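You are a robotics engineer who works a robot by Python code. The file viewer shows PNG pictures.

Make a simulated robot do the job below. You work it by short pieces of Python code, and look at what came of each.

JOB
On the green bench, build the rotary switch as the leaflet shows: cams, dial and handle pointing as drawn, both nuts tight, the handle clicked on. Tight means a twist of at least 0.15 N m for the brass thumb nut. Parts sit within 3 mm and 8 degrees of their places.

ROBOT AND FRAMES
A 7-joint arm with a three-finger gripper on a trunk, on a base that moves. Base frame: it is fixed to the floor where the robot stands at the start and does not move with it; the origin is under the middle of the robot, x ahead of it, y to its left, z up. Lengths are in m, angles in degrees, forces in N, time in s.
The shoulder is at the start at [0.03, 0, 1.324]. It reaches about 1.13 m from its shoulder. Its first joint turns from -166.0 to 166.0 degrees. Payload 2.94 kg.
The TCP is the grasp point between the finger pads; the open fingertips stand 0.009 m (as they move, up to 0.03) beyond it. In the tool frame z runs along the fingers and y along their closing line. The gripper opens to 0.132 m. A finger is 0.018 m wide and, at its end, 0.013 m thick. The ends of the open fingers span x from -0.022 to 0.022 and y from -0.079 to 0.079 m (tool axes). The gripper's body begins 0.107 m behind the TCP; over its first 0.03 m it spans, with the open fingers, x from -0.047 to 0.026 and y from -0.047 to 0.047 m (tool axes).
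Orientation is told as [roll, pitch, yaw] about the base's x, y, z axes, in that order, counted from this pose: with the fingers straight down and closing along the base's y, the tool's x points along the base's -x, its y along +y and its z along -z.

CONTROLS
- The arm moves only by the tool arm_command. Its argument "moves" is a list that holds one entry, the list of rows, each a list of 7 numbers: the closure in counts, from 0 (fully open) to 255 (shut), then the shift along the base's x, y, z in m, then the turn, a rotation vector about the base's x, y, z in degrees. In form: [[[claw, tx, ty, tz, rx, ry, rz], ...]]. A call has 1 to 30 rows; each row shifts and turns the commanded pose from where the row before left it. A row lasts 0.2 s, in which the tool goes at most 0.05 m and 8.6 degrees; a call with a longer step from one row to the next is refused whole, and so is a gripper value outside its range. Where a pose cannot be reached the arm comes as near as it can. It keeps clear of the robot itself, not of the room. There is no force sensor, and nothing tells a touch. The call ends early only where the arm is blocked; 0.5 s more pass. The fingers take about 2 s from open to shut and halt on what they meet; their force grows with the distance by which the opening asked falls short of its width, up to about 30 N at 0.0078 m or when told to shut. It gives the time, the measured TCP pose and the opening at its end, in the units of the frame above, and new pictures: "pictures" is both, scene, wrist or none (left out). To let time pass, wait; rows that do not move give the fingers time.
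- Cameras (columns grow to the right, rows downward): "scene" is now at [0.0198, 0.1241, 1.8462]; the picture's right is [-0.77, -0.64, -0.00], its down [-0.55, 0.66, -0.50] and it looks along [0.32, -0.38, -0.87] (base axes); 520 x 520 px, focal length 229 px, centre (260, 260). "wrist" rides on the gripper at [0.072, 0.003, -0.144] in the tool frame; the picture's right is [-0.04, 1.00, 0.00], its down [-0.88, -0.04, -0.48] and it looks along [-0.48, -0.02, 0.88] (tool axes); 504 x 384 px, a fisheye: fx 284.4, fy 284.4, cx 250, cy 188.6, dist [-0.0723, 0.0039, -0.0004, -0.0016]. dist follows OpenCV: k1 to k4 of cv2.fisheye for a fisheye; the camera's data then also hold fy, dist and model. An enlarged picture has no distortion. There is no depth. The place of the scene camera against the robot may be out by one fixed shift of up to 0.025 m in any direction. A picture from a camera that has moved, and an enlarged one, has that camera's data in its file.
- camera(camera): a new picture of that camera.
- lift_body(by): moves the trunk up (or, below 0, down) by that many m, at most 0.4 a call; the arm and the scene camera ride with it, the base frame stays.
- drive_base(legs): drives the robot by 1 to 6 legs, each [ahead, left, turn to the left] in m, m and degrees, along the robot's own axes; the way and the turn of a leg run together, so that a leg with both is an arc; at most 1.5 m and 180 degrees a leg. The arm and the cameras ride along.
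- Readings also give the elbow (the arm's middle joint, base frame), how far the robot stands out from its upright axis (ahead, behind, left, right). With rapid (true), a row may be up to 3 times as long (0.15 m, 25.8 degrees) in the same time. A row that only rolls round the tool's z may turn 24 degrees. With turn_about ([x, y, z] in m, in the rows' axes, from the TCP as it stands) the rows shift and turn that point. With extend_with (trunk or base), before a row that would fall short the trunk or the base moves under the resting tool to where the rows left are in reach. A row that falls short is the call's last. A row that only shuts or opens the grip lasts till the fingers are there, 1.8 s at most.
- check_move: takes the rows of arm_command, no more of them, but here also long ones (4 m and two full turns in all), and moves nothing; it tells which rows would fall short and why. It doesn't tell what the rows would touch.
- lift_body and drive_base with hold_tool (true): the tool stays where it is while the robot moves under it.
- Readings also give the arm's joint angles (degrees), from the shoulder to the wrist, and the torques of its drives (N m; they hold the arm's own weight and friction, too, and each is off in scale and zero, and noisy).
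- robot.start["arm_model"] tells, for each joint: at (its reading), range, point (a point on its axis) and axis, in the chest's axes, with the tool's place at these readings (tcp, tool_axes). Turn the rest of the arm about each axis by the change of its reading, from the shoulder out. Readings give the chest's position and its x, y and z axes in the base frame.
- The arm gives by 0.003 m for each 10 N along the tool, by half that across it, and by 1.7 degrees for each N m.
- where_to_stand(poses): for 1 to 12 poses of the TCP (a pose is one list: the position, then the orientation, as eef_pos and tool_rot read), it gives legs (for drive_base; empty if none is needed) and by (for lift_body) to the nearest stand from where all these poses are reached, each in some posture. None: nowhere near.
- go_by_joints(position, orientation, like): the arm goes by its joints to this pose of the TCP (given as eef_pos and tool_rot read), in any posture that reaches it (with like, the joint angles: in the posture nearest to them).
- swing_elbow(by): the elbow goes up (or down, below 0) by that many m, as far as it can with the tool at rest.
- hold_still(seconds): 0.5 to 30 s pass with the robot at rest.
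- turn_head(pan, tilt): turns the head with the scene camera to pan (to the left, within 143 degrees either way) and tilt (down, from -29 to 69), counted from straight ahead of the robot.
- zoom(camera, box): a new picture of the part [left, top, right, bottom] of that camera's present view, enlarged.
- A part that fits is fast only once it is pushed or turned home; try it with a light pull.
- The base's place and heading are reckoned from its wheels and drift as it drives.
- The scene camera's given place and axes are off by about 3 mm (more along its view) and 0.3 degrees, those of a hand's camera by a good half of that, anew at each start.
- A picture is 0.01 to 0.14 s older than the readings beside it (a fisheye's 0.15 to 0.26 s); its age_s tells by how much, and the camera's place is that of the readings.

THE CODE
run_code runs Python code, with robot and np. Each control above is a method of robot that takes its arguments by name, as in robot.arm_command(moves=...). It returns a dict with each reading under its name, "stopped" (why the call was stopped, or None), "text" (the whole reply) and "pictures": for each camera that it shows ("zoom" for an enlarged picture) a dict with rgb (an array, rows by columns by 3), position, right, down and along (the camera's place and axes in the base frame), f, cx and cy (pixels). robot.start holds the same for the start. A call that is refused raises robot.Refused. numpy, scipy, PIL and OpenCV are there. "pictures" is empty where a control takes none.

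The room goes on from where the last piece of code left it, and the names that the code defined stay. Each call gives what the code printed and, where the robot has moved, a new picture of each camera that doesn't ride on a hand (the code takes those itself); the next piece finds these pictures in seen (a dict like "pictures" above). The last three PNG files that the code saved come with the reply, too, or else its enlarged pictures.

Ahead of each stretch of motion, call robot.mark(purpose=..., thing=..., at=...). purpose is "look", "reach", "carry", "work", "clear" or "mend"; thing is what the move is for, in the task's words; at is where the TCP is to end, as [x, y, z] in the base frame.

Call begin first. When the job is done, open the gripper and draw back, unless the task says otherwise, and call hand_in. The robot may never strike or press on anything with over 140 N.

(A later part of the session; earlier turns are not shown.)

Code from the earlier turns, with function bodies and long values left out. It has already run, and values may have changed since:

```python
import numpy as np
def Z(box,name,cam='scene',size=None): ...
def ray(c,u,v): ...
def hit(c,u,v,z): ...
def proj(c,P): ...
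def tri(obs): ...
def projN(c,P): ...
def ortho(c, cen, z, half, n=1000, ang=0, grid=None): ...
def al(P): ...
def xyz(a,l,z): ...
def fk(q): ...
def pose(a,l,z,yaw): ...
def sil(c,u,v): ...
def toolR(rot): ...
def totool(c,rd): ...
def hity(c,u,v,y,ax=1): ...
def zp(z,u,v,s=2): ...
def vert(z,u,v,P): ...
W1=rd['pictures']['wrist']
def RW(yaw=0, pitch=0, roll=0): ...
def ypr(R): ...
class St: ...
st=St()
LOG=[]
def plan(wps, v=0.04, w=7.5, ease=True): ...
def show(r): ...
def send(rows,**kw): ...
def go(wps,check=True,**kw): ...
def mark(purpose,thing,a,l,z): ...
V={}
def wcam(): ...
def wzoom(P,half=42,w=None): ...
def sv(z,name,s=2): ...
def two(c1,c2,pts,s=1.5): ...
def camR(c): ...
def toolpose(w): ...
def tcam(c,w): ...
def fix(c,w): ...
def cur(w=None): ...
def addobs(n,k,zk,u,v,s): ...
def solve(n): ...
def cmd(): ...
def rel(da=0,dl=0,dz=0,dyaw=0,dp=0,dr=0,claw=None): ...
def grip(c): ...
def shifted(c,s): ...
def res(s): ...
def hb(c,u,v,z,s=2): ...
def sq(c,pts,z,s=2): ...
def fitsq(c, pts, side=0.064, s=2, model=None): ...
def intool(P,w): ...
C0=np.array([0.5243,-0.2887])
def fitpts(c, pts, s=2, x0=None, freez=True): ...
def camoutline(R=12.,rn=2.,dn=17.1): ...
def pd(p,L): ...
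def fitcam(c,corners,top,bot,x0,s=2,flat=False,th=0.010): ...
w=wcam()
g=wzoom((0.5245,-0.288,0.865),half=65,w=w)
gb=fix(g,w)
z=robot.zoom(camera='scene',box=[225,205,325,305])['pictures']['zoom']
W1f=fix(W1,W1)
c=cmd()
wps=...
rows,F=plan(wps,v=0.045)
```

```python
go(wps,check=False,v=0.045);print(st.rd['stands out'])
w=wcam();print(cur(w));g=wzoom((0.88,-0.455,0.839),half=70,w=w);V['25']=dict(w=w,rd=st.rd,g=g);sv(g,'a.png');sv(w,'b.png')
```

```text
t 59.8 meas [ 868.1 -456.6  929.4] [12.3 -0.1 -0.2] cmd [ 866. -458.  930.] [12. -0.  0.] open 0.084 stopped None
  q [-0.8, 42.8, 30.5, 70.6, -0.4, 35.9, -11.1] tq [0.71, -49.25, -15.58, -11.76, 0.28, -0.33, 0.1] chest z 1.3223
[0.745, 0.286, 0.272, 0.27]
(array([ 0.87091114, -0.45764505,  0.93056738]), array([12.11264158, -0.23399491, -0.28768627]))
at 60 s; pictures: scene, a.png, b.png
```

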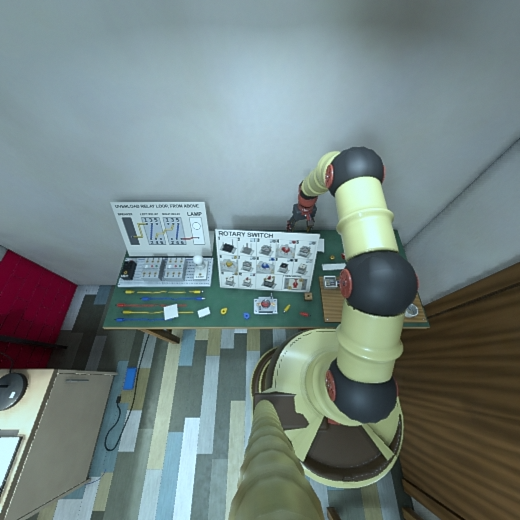

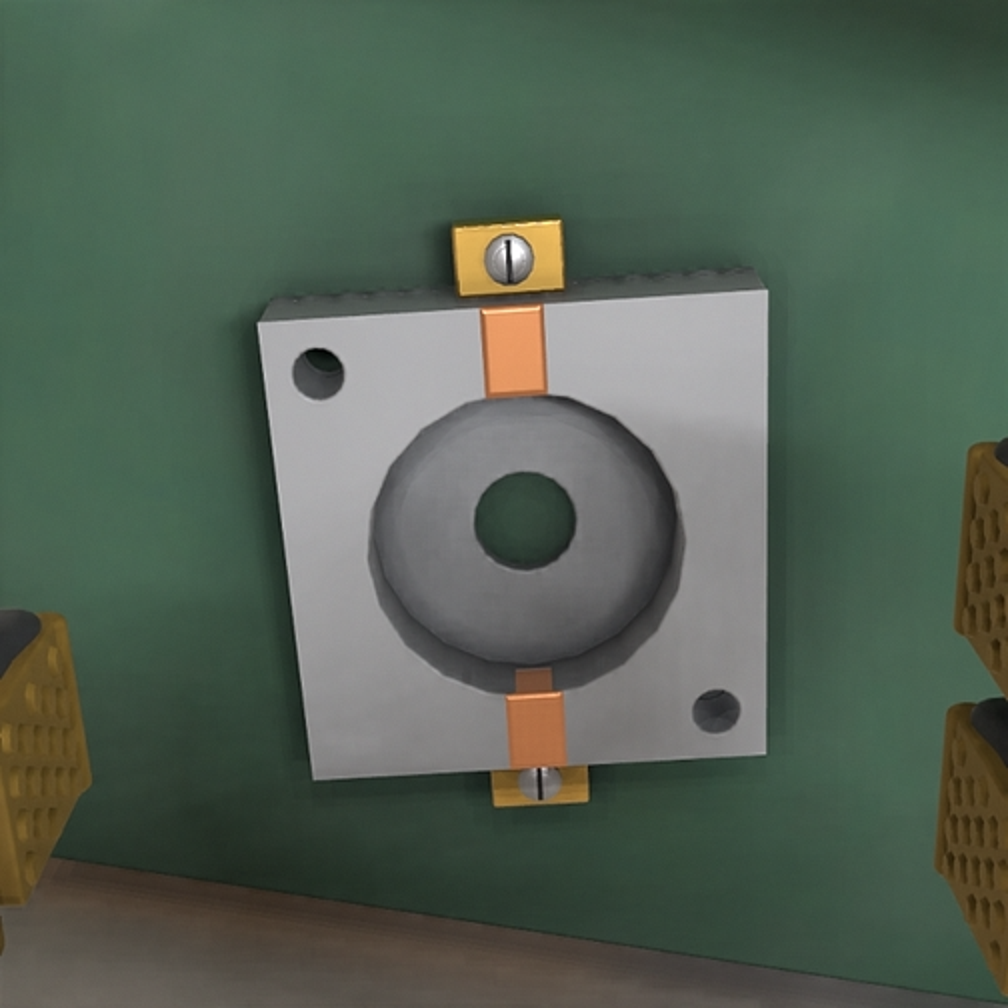

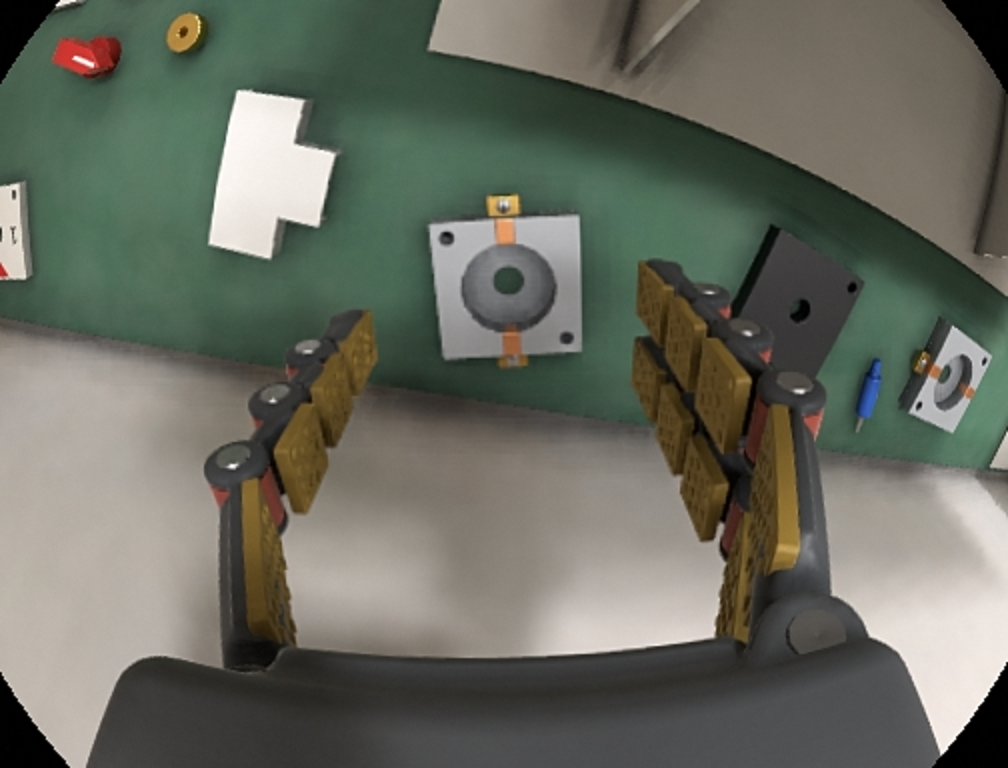

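```python
w2=wcam();print(cur(w2))
x=fitsq(fix(g,w),[(257,322),(768,290),(766,754),(313,780)]);print(intool(x,w))
V['25']['cov']=wzoom((0.864,-0.306,0.833),half=42,w=w);V['25']['w3']=wzoom((0.878,-0.157,0.839),half=42,w=w)
sv(np.hstack([V['25']['cov']['rgb'],V['25']['w3']['rgb']]),'a.png',1.5)
```

```text
(array([ 0.87091114, -0.45764505,  0.93056738]), array([12.11264158, -0.23399491, -0.28768627]))
square [ 881.71 -453.9   840.33] ang 13.32 res px 0.39
[-11.71443686   1.8495506   90.18380857]
at 60 s; pictures: a.png
```

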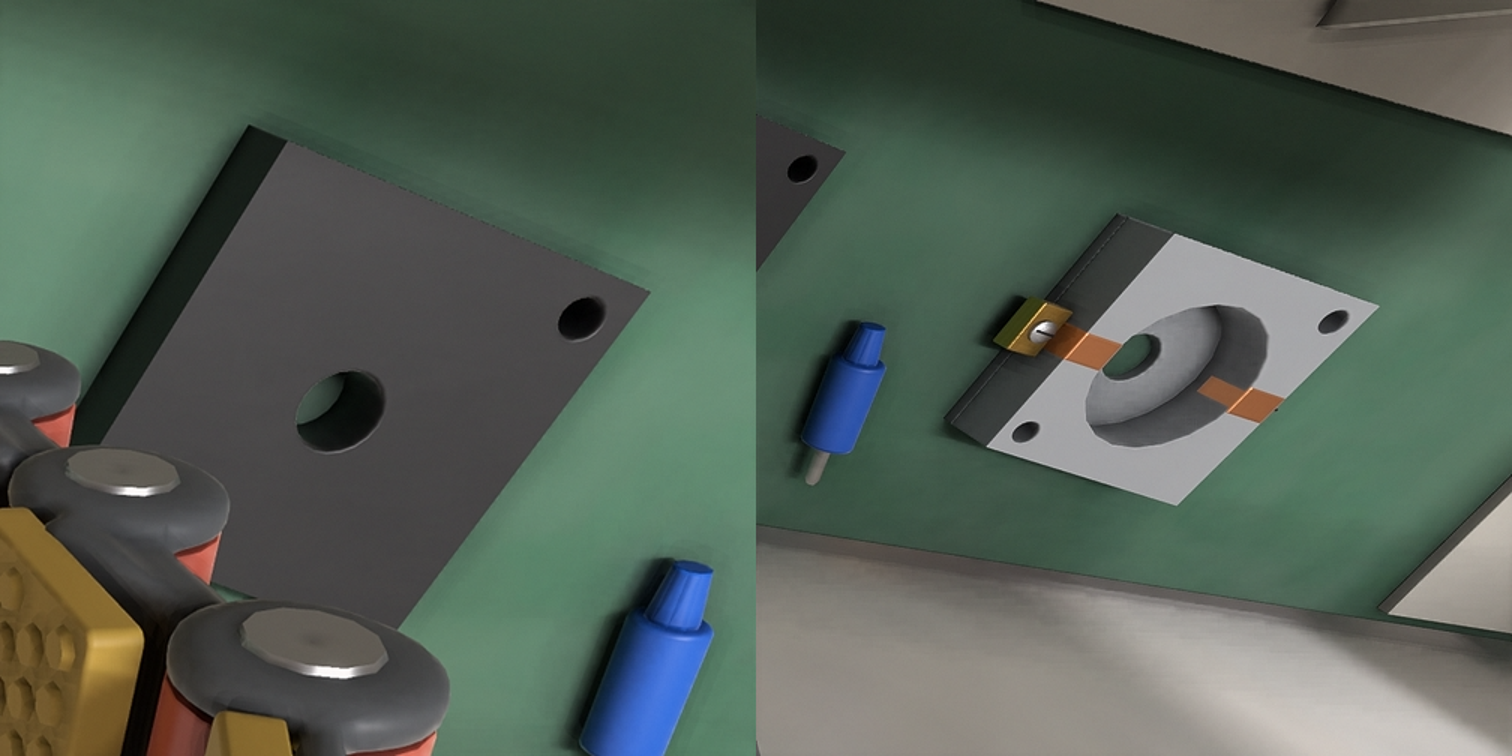

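```python
rows,F=plan([(0.876,-0.4555,0.89,13.2,0,0,96),(0.8765,-0.4553,0.8552,13.3,0,0,105)],v=0.022);send(rows+[[160,0,0,0,0,0,0]]);st.yaw=F[-1][3]
w=wcam();print(cur(w),st.rd['stands out']);g=wzoom((0.88,-0.4545,0.838),half=85,w=w);V['26']=dict(w=w,rd=st.rd,g=g);sv(g,'a.png')
```

```text
t 62.0 meas [ 876.5 -455.3  854.7] [13.4 -0.2 -0.2] cmd [ 876.5 -455.3  855.2] [13.3 -0.   0. ] open 0.0635 stopped None
  q [-1.0, 51.8, 30.6, 64.5, -0.4, 32.9, -12.2] tq [2.08, -51.4, -15.17, -11.35, 0.18, -0.21, 0.1] chest z 1.3222
(array([ 0.87616295, -0.45465897,  0.85323726]), array([13.46351131, -0.25257764, -0.20054112])) [0.753, 0.286, 0.273, 0.27]
at 62 s; pictures: scene, a.png
```

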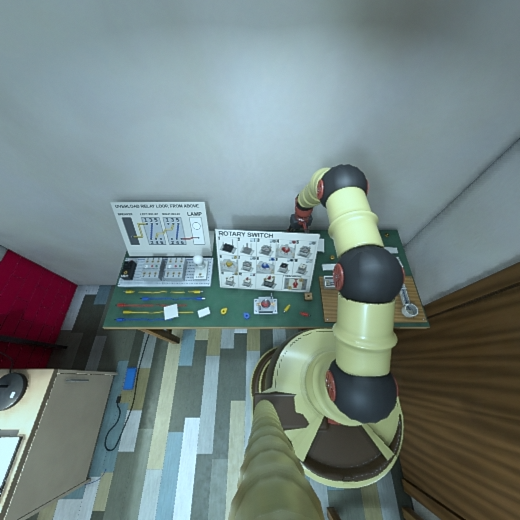

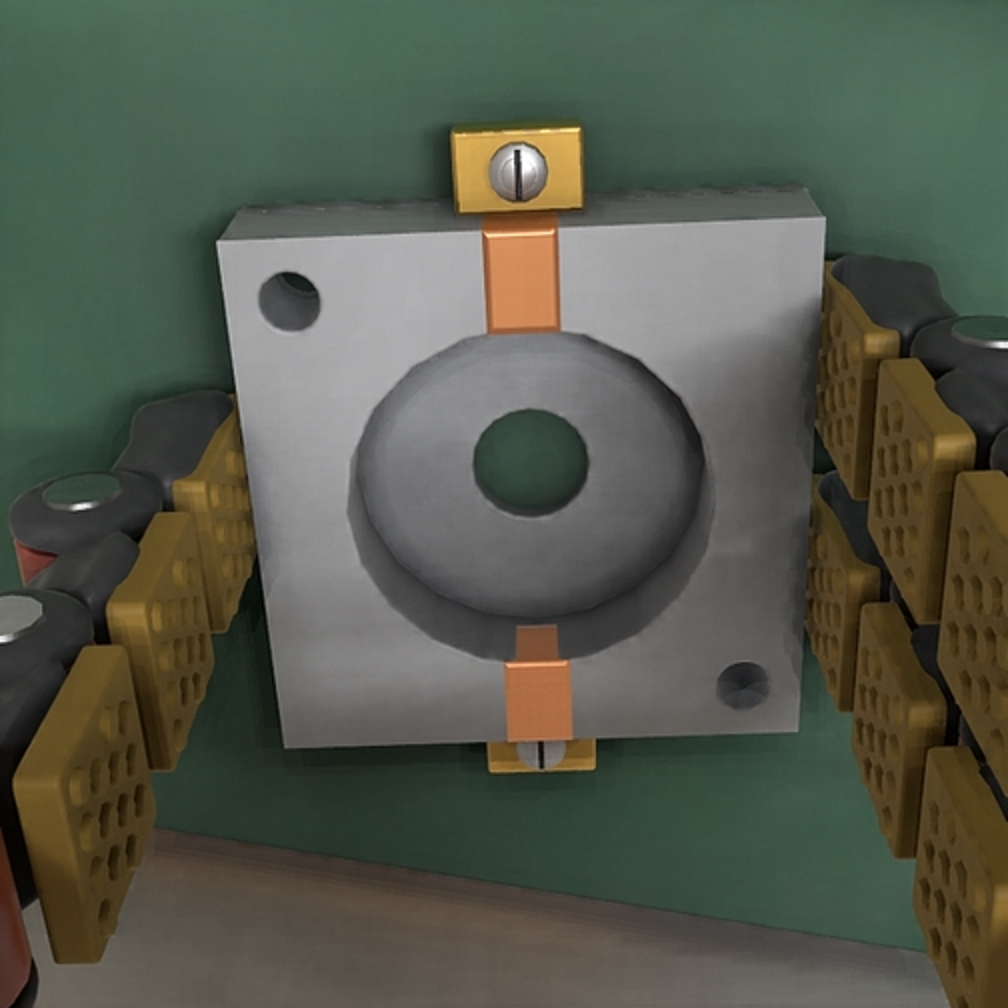

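```python
x=fitsq(fix(g,w),[(218,240),(826,216),(798,731),(285,748)]);it=intool(x,w);print(it)
ta,tl=0.5233-(it[1]+0.2)/1000,-0.2905-(it[0]-0.63)/1000;print(ta,tl)
mark('carry','contact wafer',ta,tl,0.893)
c=cmd()
wps=[(c[0]-0.002,c[1],0.92,c[3],0,0,160),(0.862,-0.455,1.06,10,0,0,160),(0.80,-0.44,1.16,-3,0,0,160),(0.66,-0.38,1.165,-40,0,0,160),(0.55,-0.31,1.08,-75,0,0,160),(ta,tl,1.0,-90.1,0,0,160),(ta,tl,0.962,-90.1,0,0,160)]
go(wps,v=0.045);print(st.chk)
w=wcam();print(cur(w));h=wzoom((C0[0],C0[1]+0.02,0.90),half=60,w=w);V['27']=dict(w=w,rd=st.rd,h=h);sv(h,'b.png')
```

```text
square [ 878.97 -454.08  838.11] ang 13.32 res px 0.51
[-2.92655775 -0.03795658 15.1178977 ]
0.5231379565831216 -0.28694344225278
t 67.6 meas [ 522.6 -288.9  960.2] [-90.2   0.1  -0.2] cmd [ 523.1 -286.9  962. ] [-90.1  -0.    0. ] open 0.0635 stopped None
  q [-29.3, 7.5, 50.3, 111.5, -0.2, 10.7, 119.6] tq [1.86, -27.0, -11.81, -5.69, 0.29, -0.51, 0.07] chest z 1.3228
every row is in reach
(array([ 0.52180373, -0.28888661,  0.96041613]), array([-90.18554997,   0.12962374,  -0.14046213]))
at 68 s; pictures: scene, b.png
```

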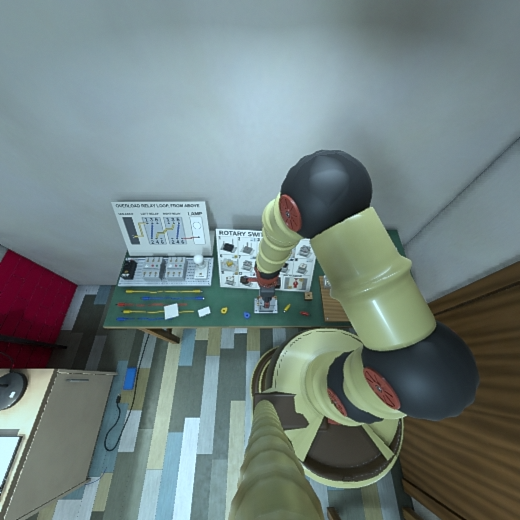

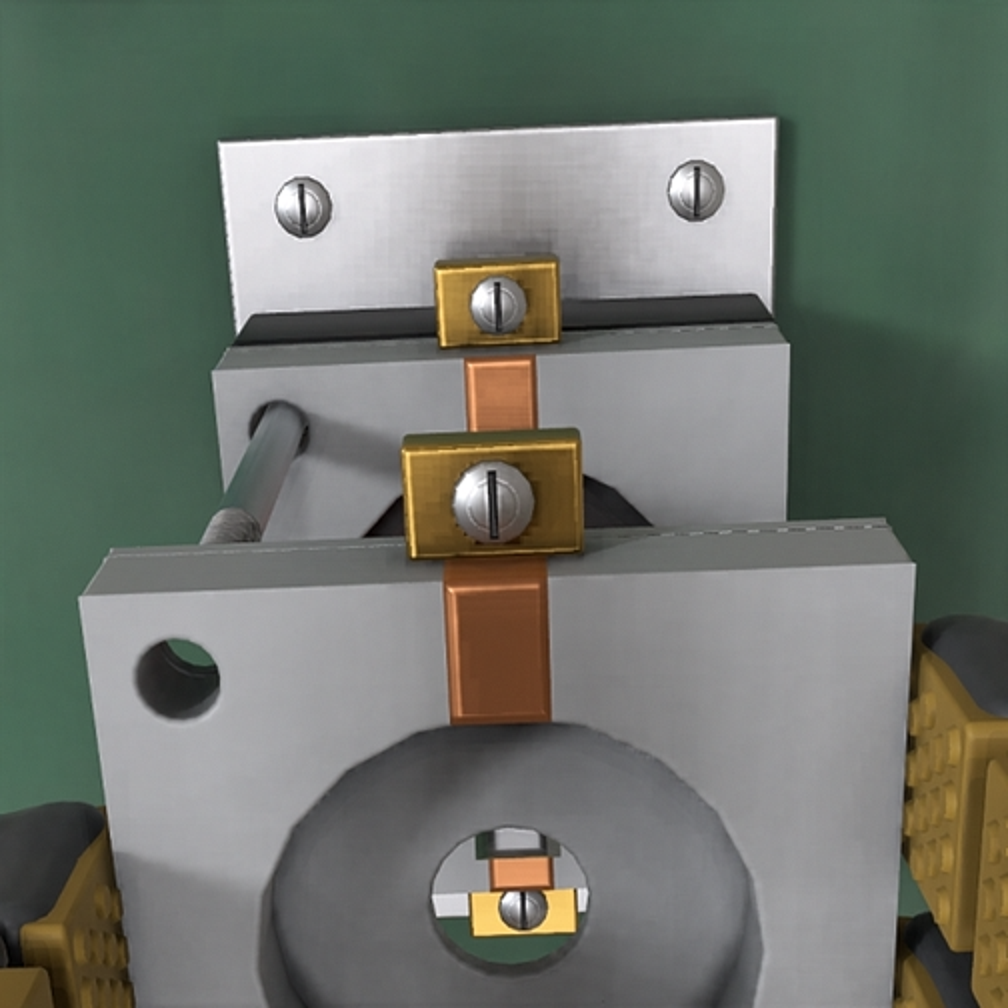

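```python
hh=fix(h,w);p,R=toolpose(w)
Wc=al(p+R@(it/1000));print('wafer',Wc*1000)
b=fitpts(hh,[(211,371,(-32,32,16)),(790,344,(32,32,16)),(217,143,(-34,52,-20)),(777,117,(34,52,-20))])
print('wafer corners',hb(hh,79,597,Wc[2]),hb(hh,916,563,Wc[2]))
print('rod foot',hb(hh,280,426,.862)-[-25,25,0],'thread',hb(hh,234,534,.9072)-[-25,25,0],'spindle far edge',hb(hh,517,853,.9235))
```

```text
wafer [ 521.71912356 -291.84710806  945.30502549]
base [ 522.27 -289.74  845.66] ang -0.23 res [ 0.8 -1.1  0.8 -0.2 -1.4  0.6 -0.4  0.7  0. ]
wafer corners [ 489.9 -259.7  945.3] [ 553.7 -260.   945.3]
rod foot [ 522.3 -289.   862. ] thread [ 522.  -289.8  907.2] spindle far edge [ 522.3 -291.3  923.5]
at 68 s; pictures: none, as the robot has not moved
```

```python
go([rel(0.0002,0.0007,-0.005)],v=0.003)
w=wcam();print(cur(w));h=wzoom((C0[0],C0[1]+0.02,0.90),half=60,w=w);V['28']=dict(w=w,rd=st.rd,h=h);sv(h,'b.png')
```

```text
t 69.2 meas [ 524.4 -286.   957. ] [-90.2   0.1  -0.2] cmd [ 523.3 -286.2  957. ] [-90.1  -0.    0. ] open 0.0635 stopped None
  q [-29.5, 8.2, 50.5, 110.9, -0.3, 10.3, 119.8] tq [1.6, -27.83, -10.86, -5.22, 0.37, -0.48, 0.16] chest z 1.3228
(array([ 0.52385213, -0.28750255,  0.95689338]), array([-90.22027639,   0.1909584 ,  -0.12791619]))
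at 69 s; pictures: scene, b.png
```

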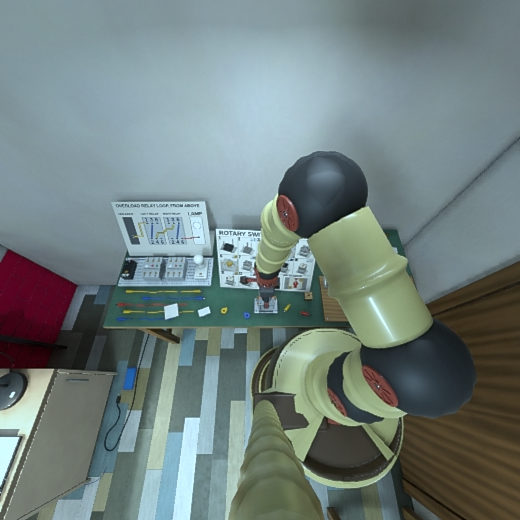

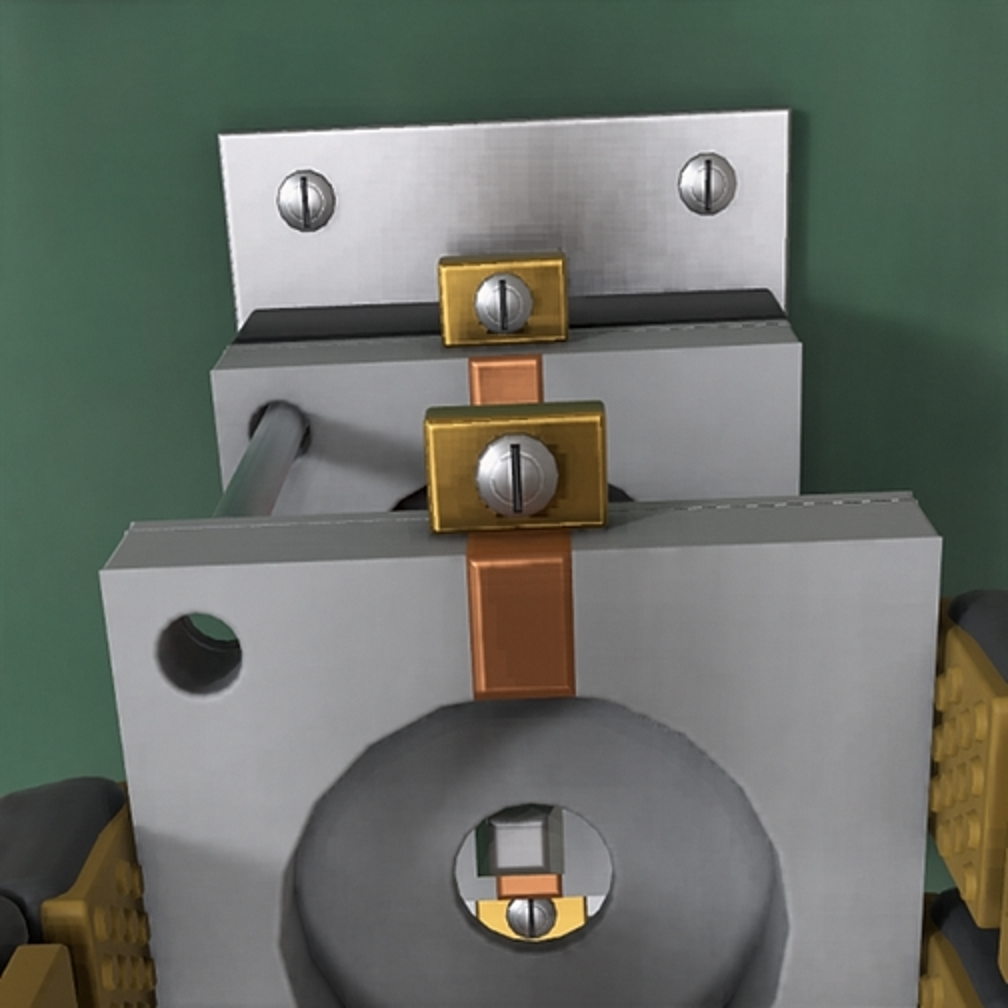

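```python
hh=fix(h,w);p,R=toolpose(w)
Wc=al(p+R@(it/1000));print('wafer',Wc*1000)
b=fitpts(hh,[(210,371,(-32,32,16)),(802,343,(32,32,16)),(218,136,(-34,52,-20)),(791,109,(34,52,-20))])
d=b[:2]-Wc[:2];print(d*1000,'rod foot',hb(hh,281,427,.862)-[-25,25,0])
if np.abs(d).max()<0.002:
    go([rel(d[0]*.8,d[1]*.8,-0.001),rel(d[0]*.8,d[1]*.8,-0.012)],v=0.004)
    w=wcam();print(cur(w));h=wzoom((C0[0],C0[1],0.92),half=90,w=w);V['29']=dict(w=w,rd=st.rd,h=h);sv(h,'b.png')
```

```text
wafer [ 523.76897294 -290.47917694  941.78543904]
base [ 522.31 -290.33  847.25] ang -0.23 res [ 1.  -1.   1.   0.  -1.4  0.4 -0.9  0.6  0.5]
[-1.45882977  0.14786642] rod foot [ 522.1 -289.9  862. ]
t 70.5 meas [ 523.3 -285.1  946. ] [-90.2   0.1  -0.2] cmd [ 522.2 -286.1  945. ] [-90.1  -0.    0. ] open 0.0635 stopped None
  q [-29.6, 9.5, 51.3, 110.0, -0.2, 9.1, 119.9] tq [2.2, -27.4, -11.6, -5.04, 0.2, -0.46, 0.09] chest z 1.3228
(array([ 0.52176121, -0.28682198,  0.94469309]), array([-90.16421495,   0.10715837,  -0.21481376]))
at 71 s; pictures: scene, b.png
```

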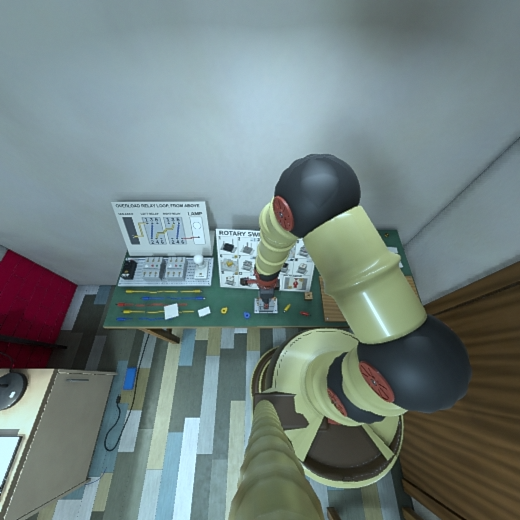

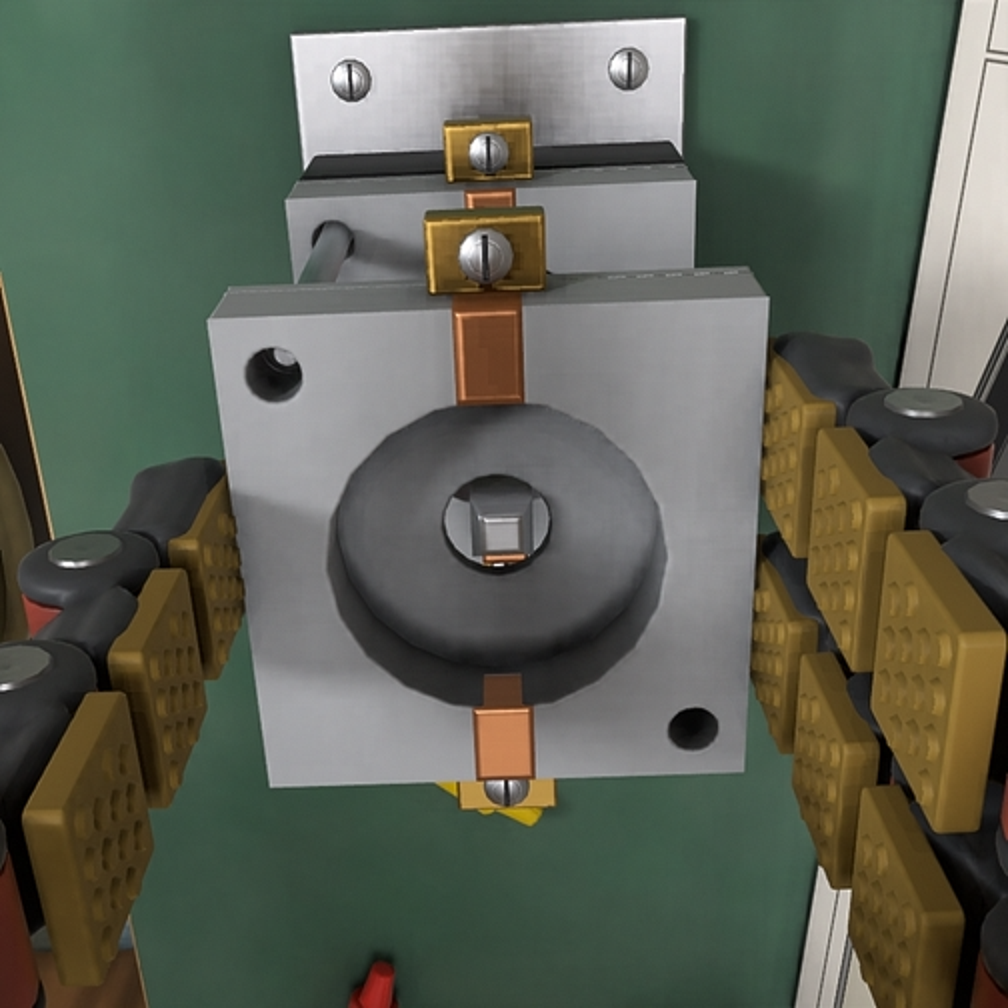

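```python
go([rel(0.0005,0,-0.008),rel(0.0005,0,-0.0525)],v=0.013)
w=wcam();print(cur(w));h=wzoom((C0[0],C0[1],0.875),half=90,w=w);V['30']=dict(w=w,rd=st.rd,h=h);sv(h,'b.png')
```

```text
t 72.1 meas [ 522.8 -284.3  893.1] [-90.2  -0.   -0.1] cmd [ 522.7 -286.1  892.5] [-90.1  -0.    0. ] open 0.0635 stopped None
  q [-29.7, 16.3, 54.6, 104.9, -0.4, 4.0, 120.2] tq [2.24, -29.07, -11.24, -2.74, 0.23, -0.27, 0.06] chest z 1.3228
(array([ 0.52151248, -0.28607552,  0.89358535]), array([-9.01028834e+01,  1.10889513e-01, -4.27961194e-02]))
at 72 s; pictures: scene, b.png
```

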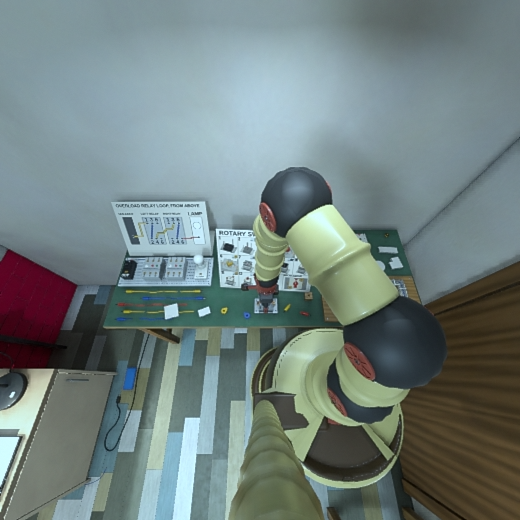

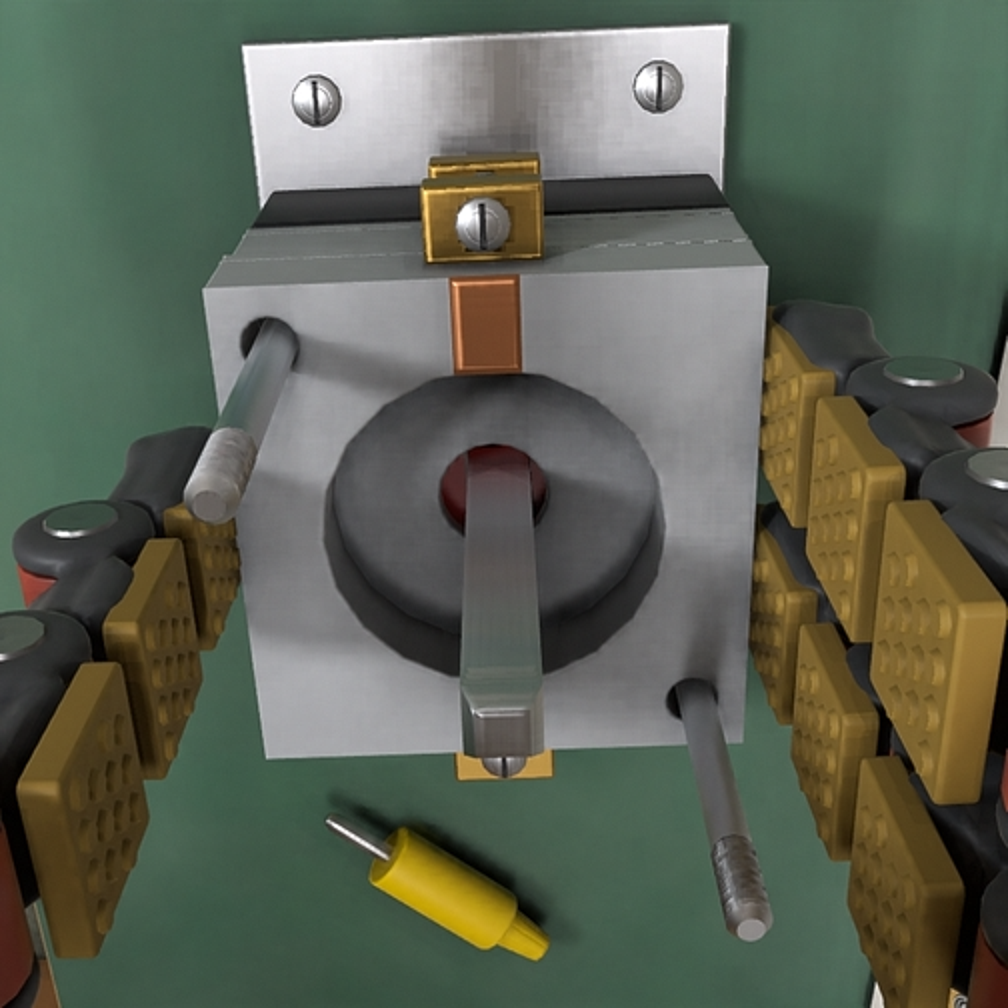

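```python
mark('clear','contact wafer',C0[0],C0[1],0.97)
grip(108)
c=cmd()
mark('reach','yellow cam',0.498,-0.099,0.856)
go([(c[0],c[1],0.958,c[3],0,0,108),(0.518,-0.25,0.985,-84,0,0,120),(0.502,-0.13,0.96,-66,0,0,170),(0.498,-0.099,0.90,-62,0,0,178)],v=0.04);print(st.chk)
w=wcam();print(cur(w));g=wzoom((0.498,-0.099,0.833),half=42,w=w);V['31']=dict(w=w,rd=st.rd,g=g);sv(g,'a.png');sv(w,'b.png')
```

```text
t 72.8 meas [ 524.5 -285.8  892.5] [-90.2   0.1  -0.2] cmd [ 522.7 -286.1  892.5] [-90.1  -0.    0. ] open 0.0761 stopped None
  q [-29.6, 16.5, 54.5, 104.7, -0.4, 4.2, 120.1] tq [1.33, -30.48, -10.57, -2.37, 0.12, -0.43, 0.14] chest z 1.3225
t 75.0 meas [498. -98. 899.] [-62.   -0.1  -0.4] cmd [498. -99. 900.] [-62.  -0.   0.] open 0.0401 stopped None
  q [-51.6, 24.1, 47.5, 93.5, 0.7, 14.8, 112.8] tq [1.53, -37.85, -13.14, -6.43, 0.2, -0.37, 0.12] chest z 1.3222
every row is in reach
(array([ 0.49697136, -0.09823113,  0.89752367]), array([-61.95072691,  -0.11458725,  -0.36008616]))
at 75 s; pictures: scene, a.png, b.png
```

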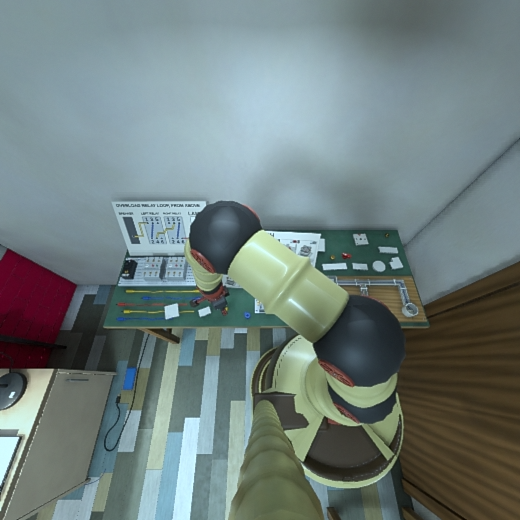

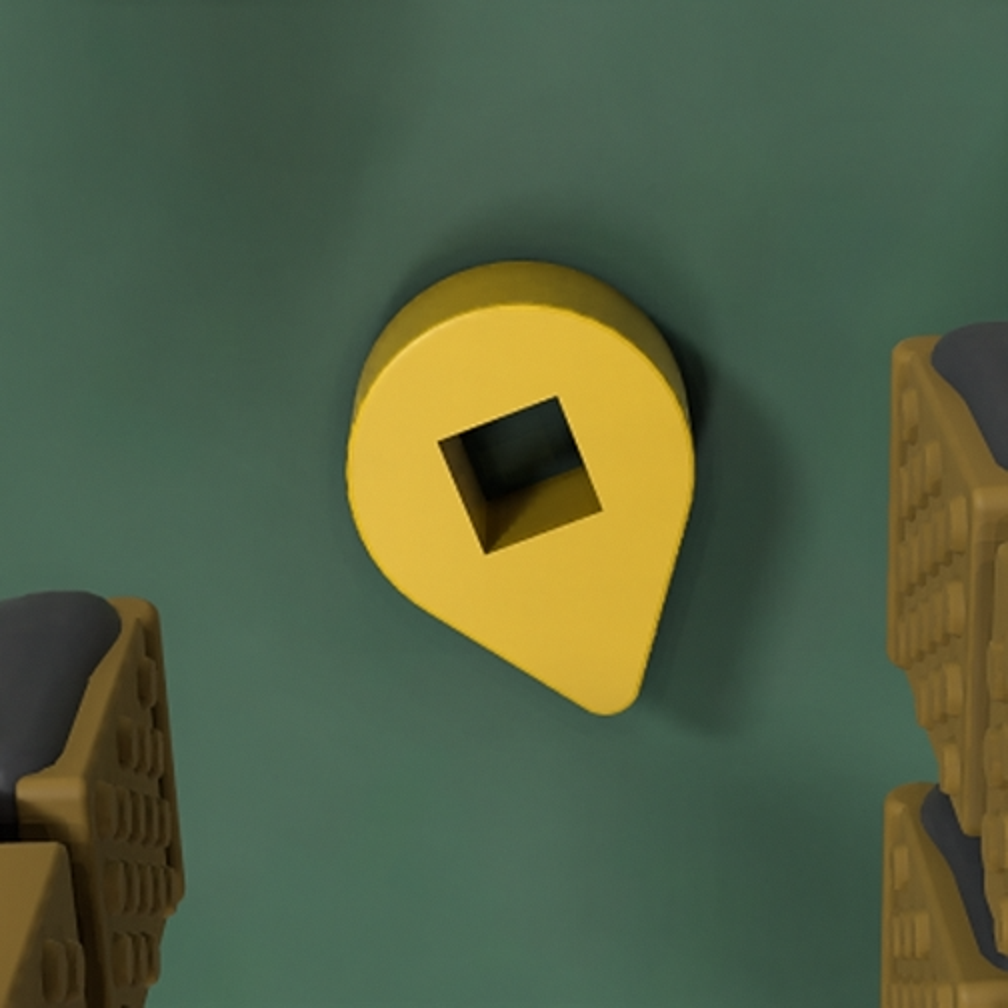

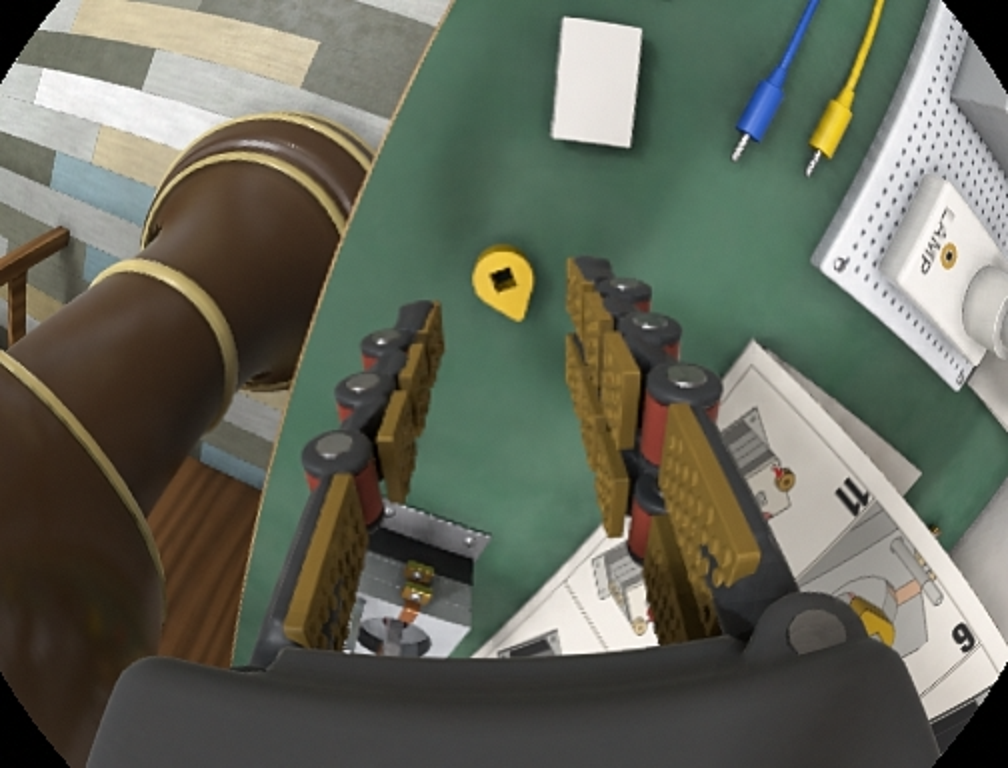

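```python
gb=fix(g,w)
xy=fitcam(gb,[(438,441),(557,395),(602,511),(486,555)],[(607,715),(347,475),(694,470),(520,303),(400,347),(640,350),(500,654),(665,605),(395,585)],[(520,260),(440,283),(600,283)],[498,-99,833,-42,0,0],flat=True)
p,e=cur(w);print(intool(xy[:3]/1000,w))
d=xy[:2]/1000-p[:2]
yaw=xy[3]-20
rows,F=plan([(0.498+d[0]-0.0005,-0.099+d[1]+0.0003,0.8565,yaw,0,0,184)],v=0.02);send(rows+[[230,0,0,0,0,0,0]]);st.yaw=F[-1][3]
w=wcam();print(cur(w));g=wzoom(tuple(xy[:3]/1000),half=45,w=w);V['32']=dict(w=w,rd=st.rd,g=g);sv(g,'a.png')
```

```text
cam [ 4.9658e+02 -9.8650e+01  8.2752e+02 -4.2290e+01  1.0000e-02  1.0000e-02] rms 0.63
[-0.3232253  -0.10458069 70.0040695 ]
t 77.0 meas [497.2 -99.6 856.2] [-62.    0.1   0. ] cmd [497.1 -99.1 856.5] [-62.29  -0.     0.  ] open 0.0233 stopped None
  q [-51.8, 29.4, 48.9, 90.0, -0.7, 11.5, 114.4] tq [1.4, -36.8, -11.96, -5.29, 0.23, -0.37, 0.08] chest z 1.3229
(array([ 0.49526086, -0.09912772,  0.85580334]), array([-6.21532294e+01,  4.19217713e-02, -1.22480384e-01]))
at 77 s; pictures: scene, a.png
```

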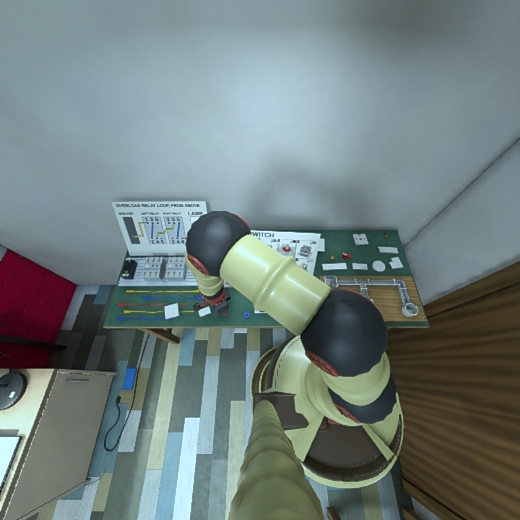

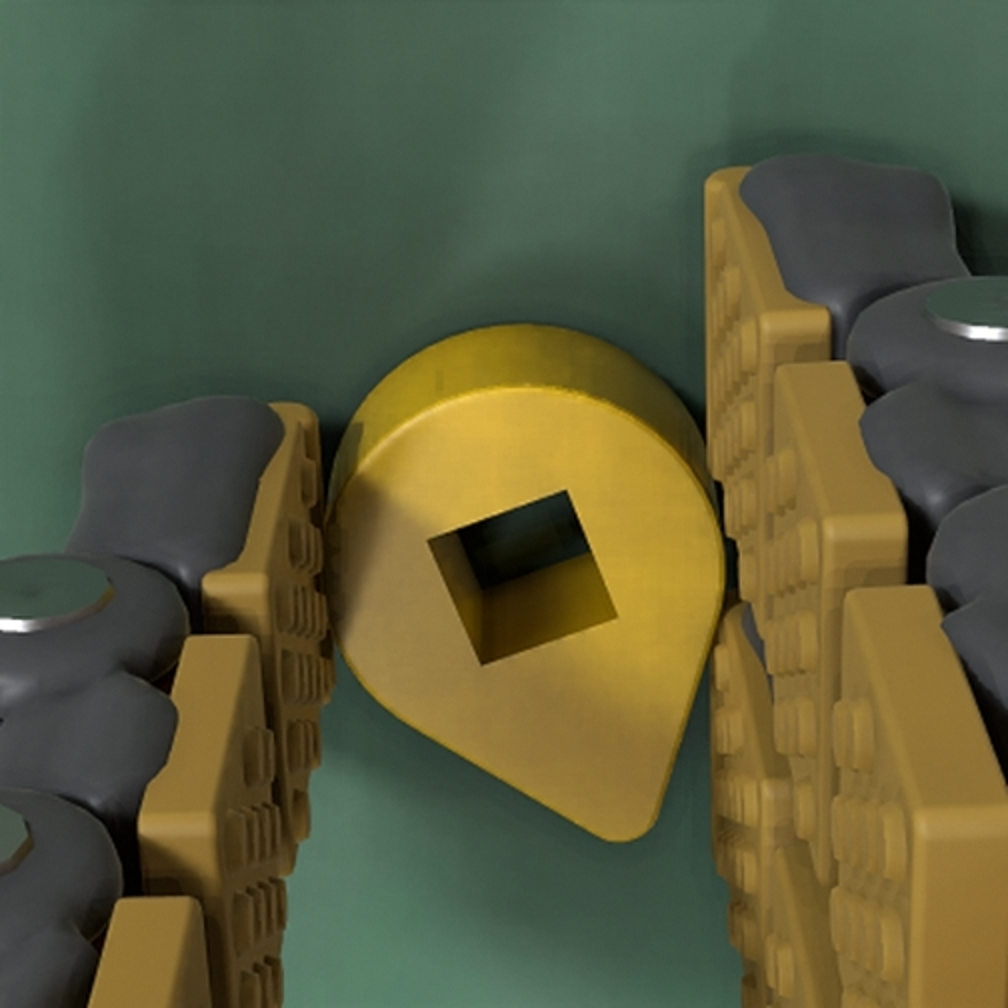

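```python
gb=fix(g,w)
xy=fitcam(gb,[(427,541),(567,490),(618,617),(482,666)],[(620,842),(326,575),(725,570),(525,386),(390,437),(660,440),(500,778),(685,725),(380,705)],[(525,322),(435,347),(620,347)],[496,-99,833,-42,0,0],flat=True)
it=intool(xy[:3]/1000,w);nrel=xy[3]-cur(w)[1][0];print(it,nrel)
yp=180.5-nrel
mark('carry','yellow cam',0.5235,-0.2888,0.911)
c=cmd()
go([(c[0],c[1],0.89,c[3]+8,0,0,230),(0.50,-0.13,0.975,0,0,0,230),(0.519,-0.26,0.995,120,0,0,230),(0.5237,-0.2888,0.98,yp-4,0,0,230),(0.5237,-0.2888,0.961,yp,0,0,230)],v=0.03,w=8.4);print(st.chk)
w=wcam();print(cur(w));g=wzoom((0.5245,-0.288,0.925),half=50,w=w);V['33']=dict(w=w,rd=st.rd,g=g);sv(g,'a.png')
```

```text
cam [ 4.9635e+02 -1.0068e+02  8.3415e+02 -4.3210e+01  5.0000e-02  2.0000e-02] rms 1.15
[-1.86032884  0.28470034 21.65637172] 18.940657550791684
t 83.3 meas [ 523.7 -289.1  960.3] [161.5  -0.    0.2] cmd [ 523.7 -288.8  961. ] [161.56  -0.     0.  ] open 0.0233 stopped None
  q [-29.2, 7.7, 50.0, 111.8, -0.3, 10.3, -132.0] tq [2.32, -27.11, -11.2, -5.11, 0.35, -0.36, 0.07] chest z 1.3228
every row is in reach
(array([ 0.52400013, -0.288766  ,  0.96015586]), array([ 1.61411307e+02, -6.28303022e-02,  9.64016962e-02]))
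at 83 s; pictures: scene, a.png
```

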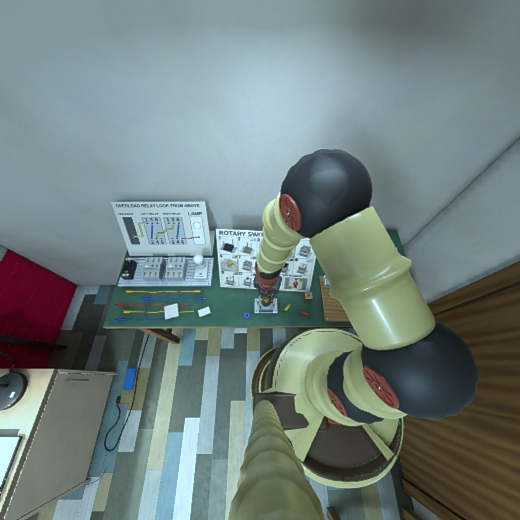

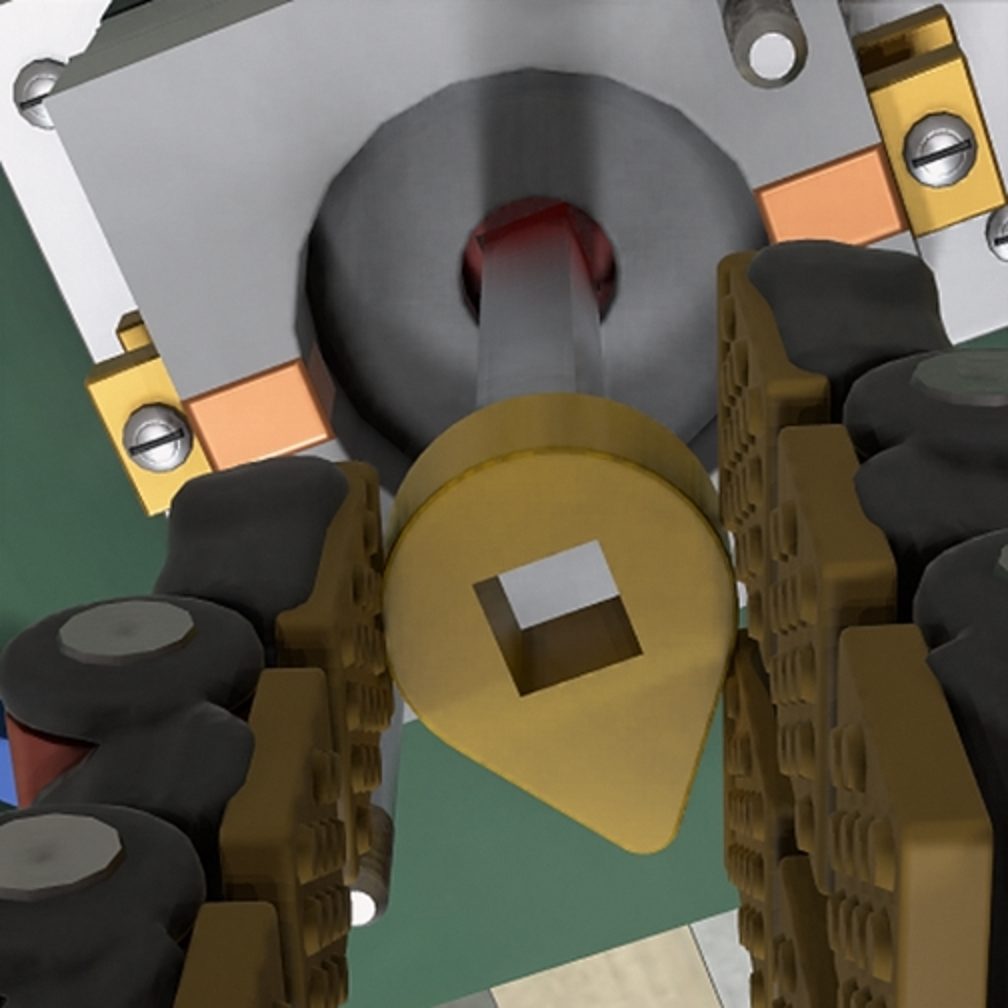

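```python
gb=fix(g,w);p,R=toolpose(w);cc=al(p+R@(it/1000));print(cc*1000)
hc=np.mean([hb(gb,u,v_,cc[2]) for u,v_ in [(472,584),(597,539),(642,653),(521,697)]],0);print('hole',hc)
A,B=hb(gb,771,56,.923),hb(gb,357,908,.923);print(A,B,(A+B)/2,np.linalg.norm(A-B))
print('spindle edges z=.895',hb(gb,477,390,.895),hb(gb,607,395,.895),hb(gb,574,385,.895))
```

```text
[ 522.15699506 -288.48493686  938.49796816]
hole [ 522.075 -288.375  938.5  ]
[ 548.3 -313.5  923. ] [ 498.5 -263.1  923. ] [ 523.4 -288.3  923. ] 70.85336971520827
spindle edges z=.895 [ 525. -283.  895.] [ 520.8 -292.6  895. ] [ 522.6 -290.4  895. ]
at 83 s; pictures: none, as the robot has not moved
```

```python
go([rel(0.0012,0.0002,-0.003),rel(0.0012,0.0002,-0.014)],v=0.004)
w=wcam();print(cur(w));g=wzoom((0.5245,-0.288,0.92),half=50,w=w);V['34']=dict(w=w,rd=st.rd,g=g);sv(g,'a.png')
```

```text
t 84.5 meas [ 525.5 -287.6  946.4] [ 1.614e+02 -1.000e-01  1.000e-01] cmd [ 524.9 -288.6  947. ] [161.56  -0.     0.  ] open 0.0233 stopped None
  q [-29.2, 9.7, 50.9, 110.3, -0.4, 8.9, -131.9] tq [1.64, -27.15, -11.23, -4.35, 0.07, -0.35, 0.2] chest z 1.3227
(array([ 0.5245824 , -0.28751534,  0.94675243]), array([ 1.61290744e+02, -6.88173753e-02,  3.17041984e-02]))
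at 85 s; pictures: scene, a.png
```

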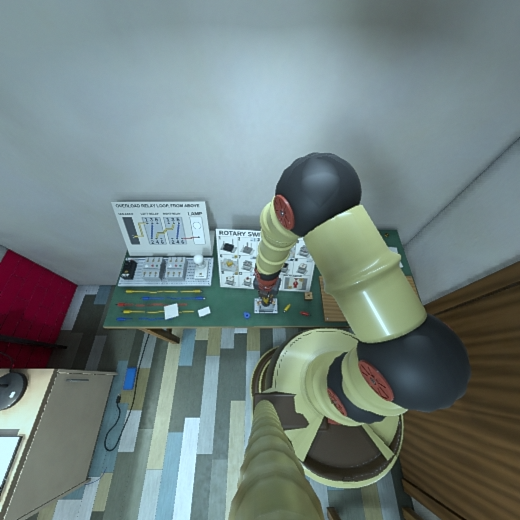

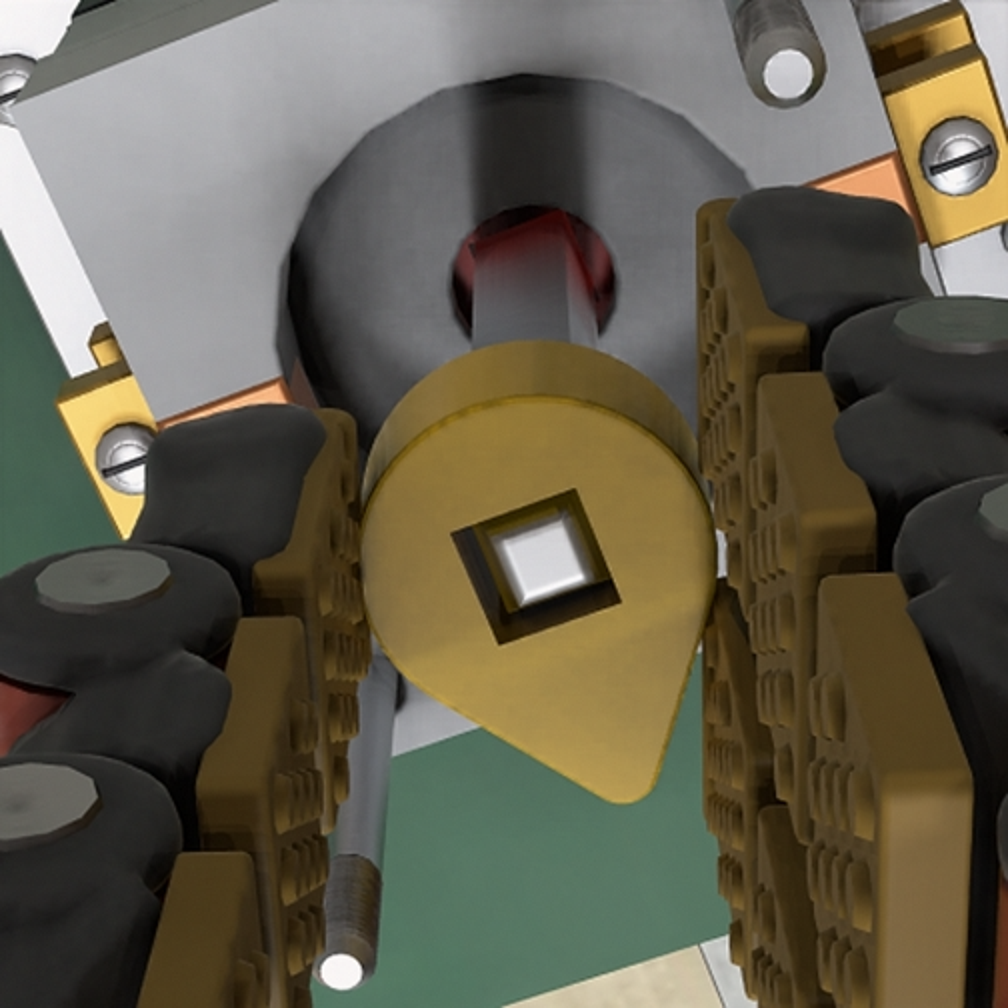

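```python
rows,F=plan([rel(0,-0.0002,-0.0365)],v=0.013);send(rows)
mark('clear','yellow cam',0.5249,-0.2888,0.97)
grip(192)
w=wcam();print(cur(w));g=wzoom((0.5245,-0.288,0.88),half=65,w=w);V['35']=dict(w=w,rd=st.rd,g=g);sv(g,'a.png')
```

```text
t 85.8 meas [ 525.5 -289.3  910.1] [ 1.613e+02 -0.000e+00  1.000e-01] cmd [ 524.9 -288.8  910.5] [161.56  -0.     0.  ] open 0.0233 stopped None
  q [-29.2, 14.3, 53.2, 107.0, -0.7, 5.3, -131.6] tq [1.52, -30.19, -10.48, -2.96, 0.37, -0.4, 0.12] chest z 1.3228
t 86.5 meas [ 525.1 -289.3  910.6] [ 1.618e+02 -1.000e-01  1.000e-01] cmd [ 524.9 -288.8  910.5] [161.56  -0.     0.  ] open 0.0322 stopped None
  q [-29.2, 14.3, 53.2, 107.0, -1.0, 5.4, -131.8] tq [1.39, -30.38, -11.18, -3.25, 0.27, -0.3, 0.12] chest z 1.3228
(array([ 0.52454158, -0.28667485,  0.91005643]), array([ 1.61901903e+02, -5.84628347e-02,  1.77785110e-01]))
at 87 s; pictures: scene, a.png
```

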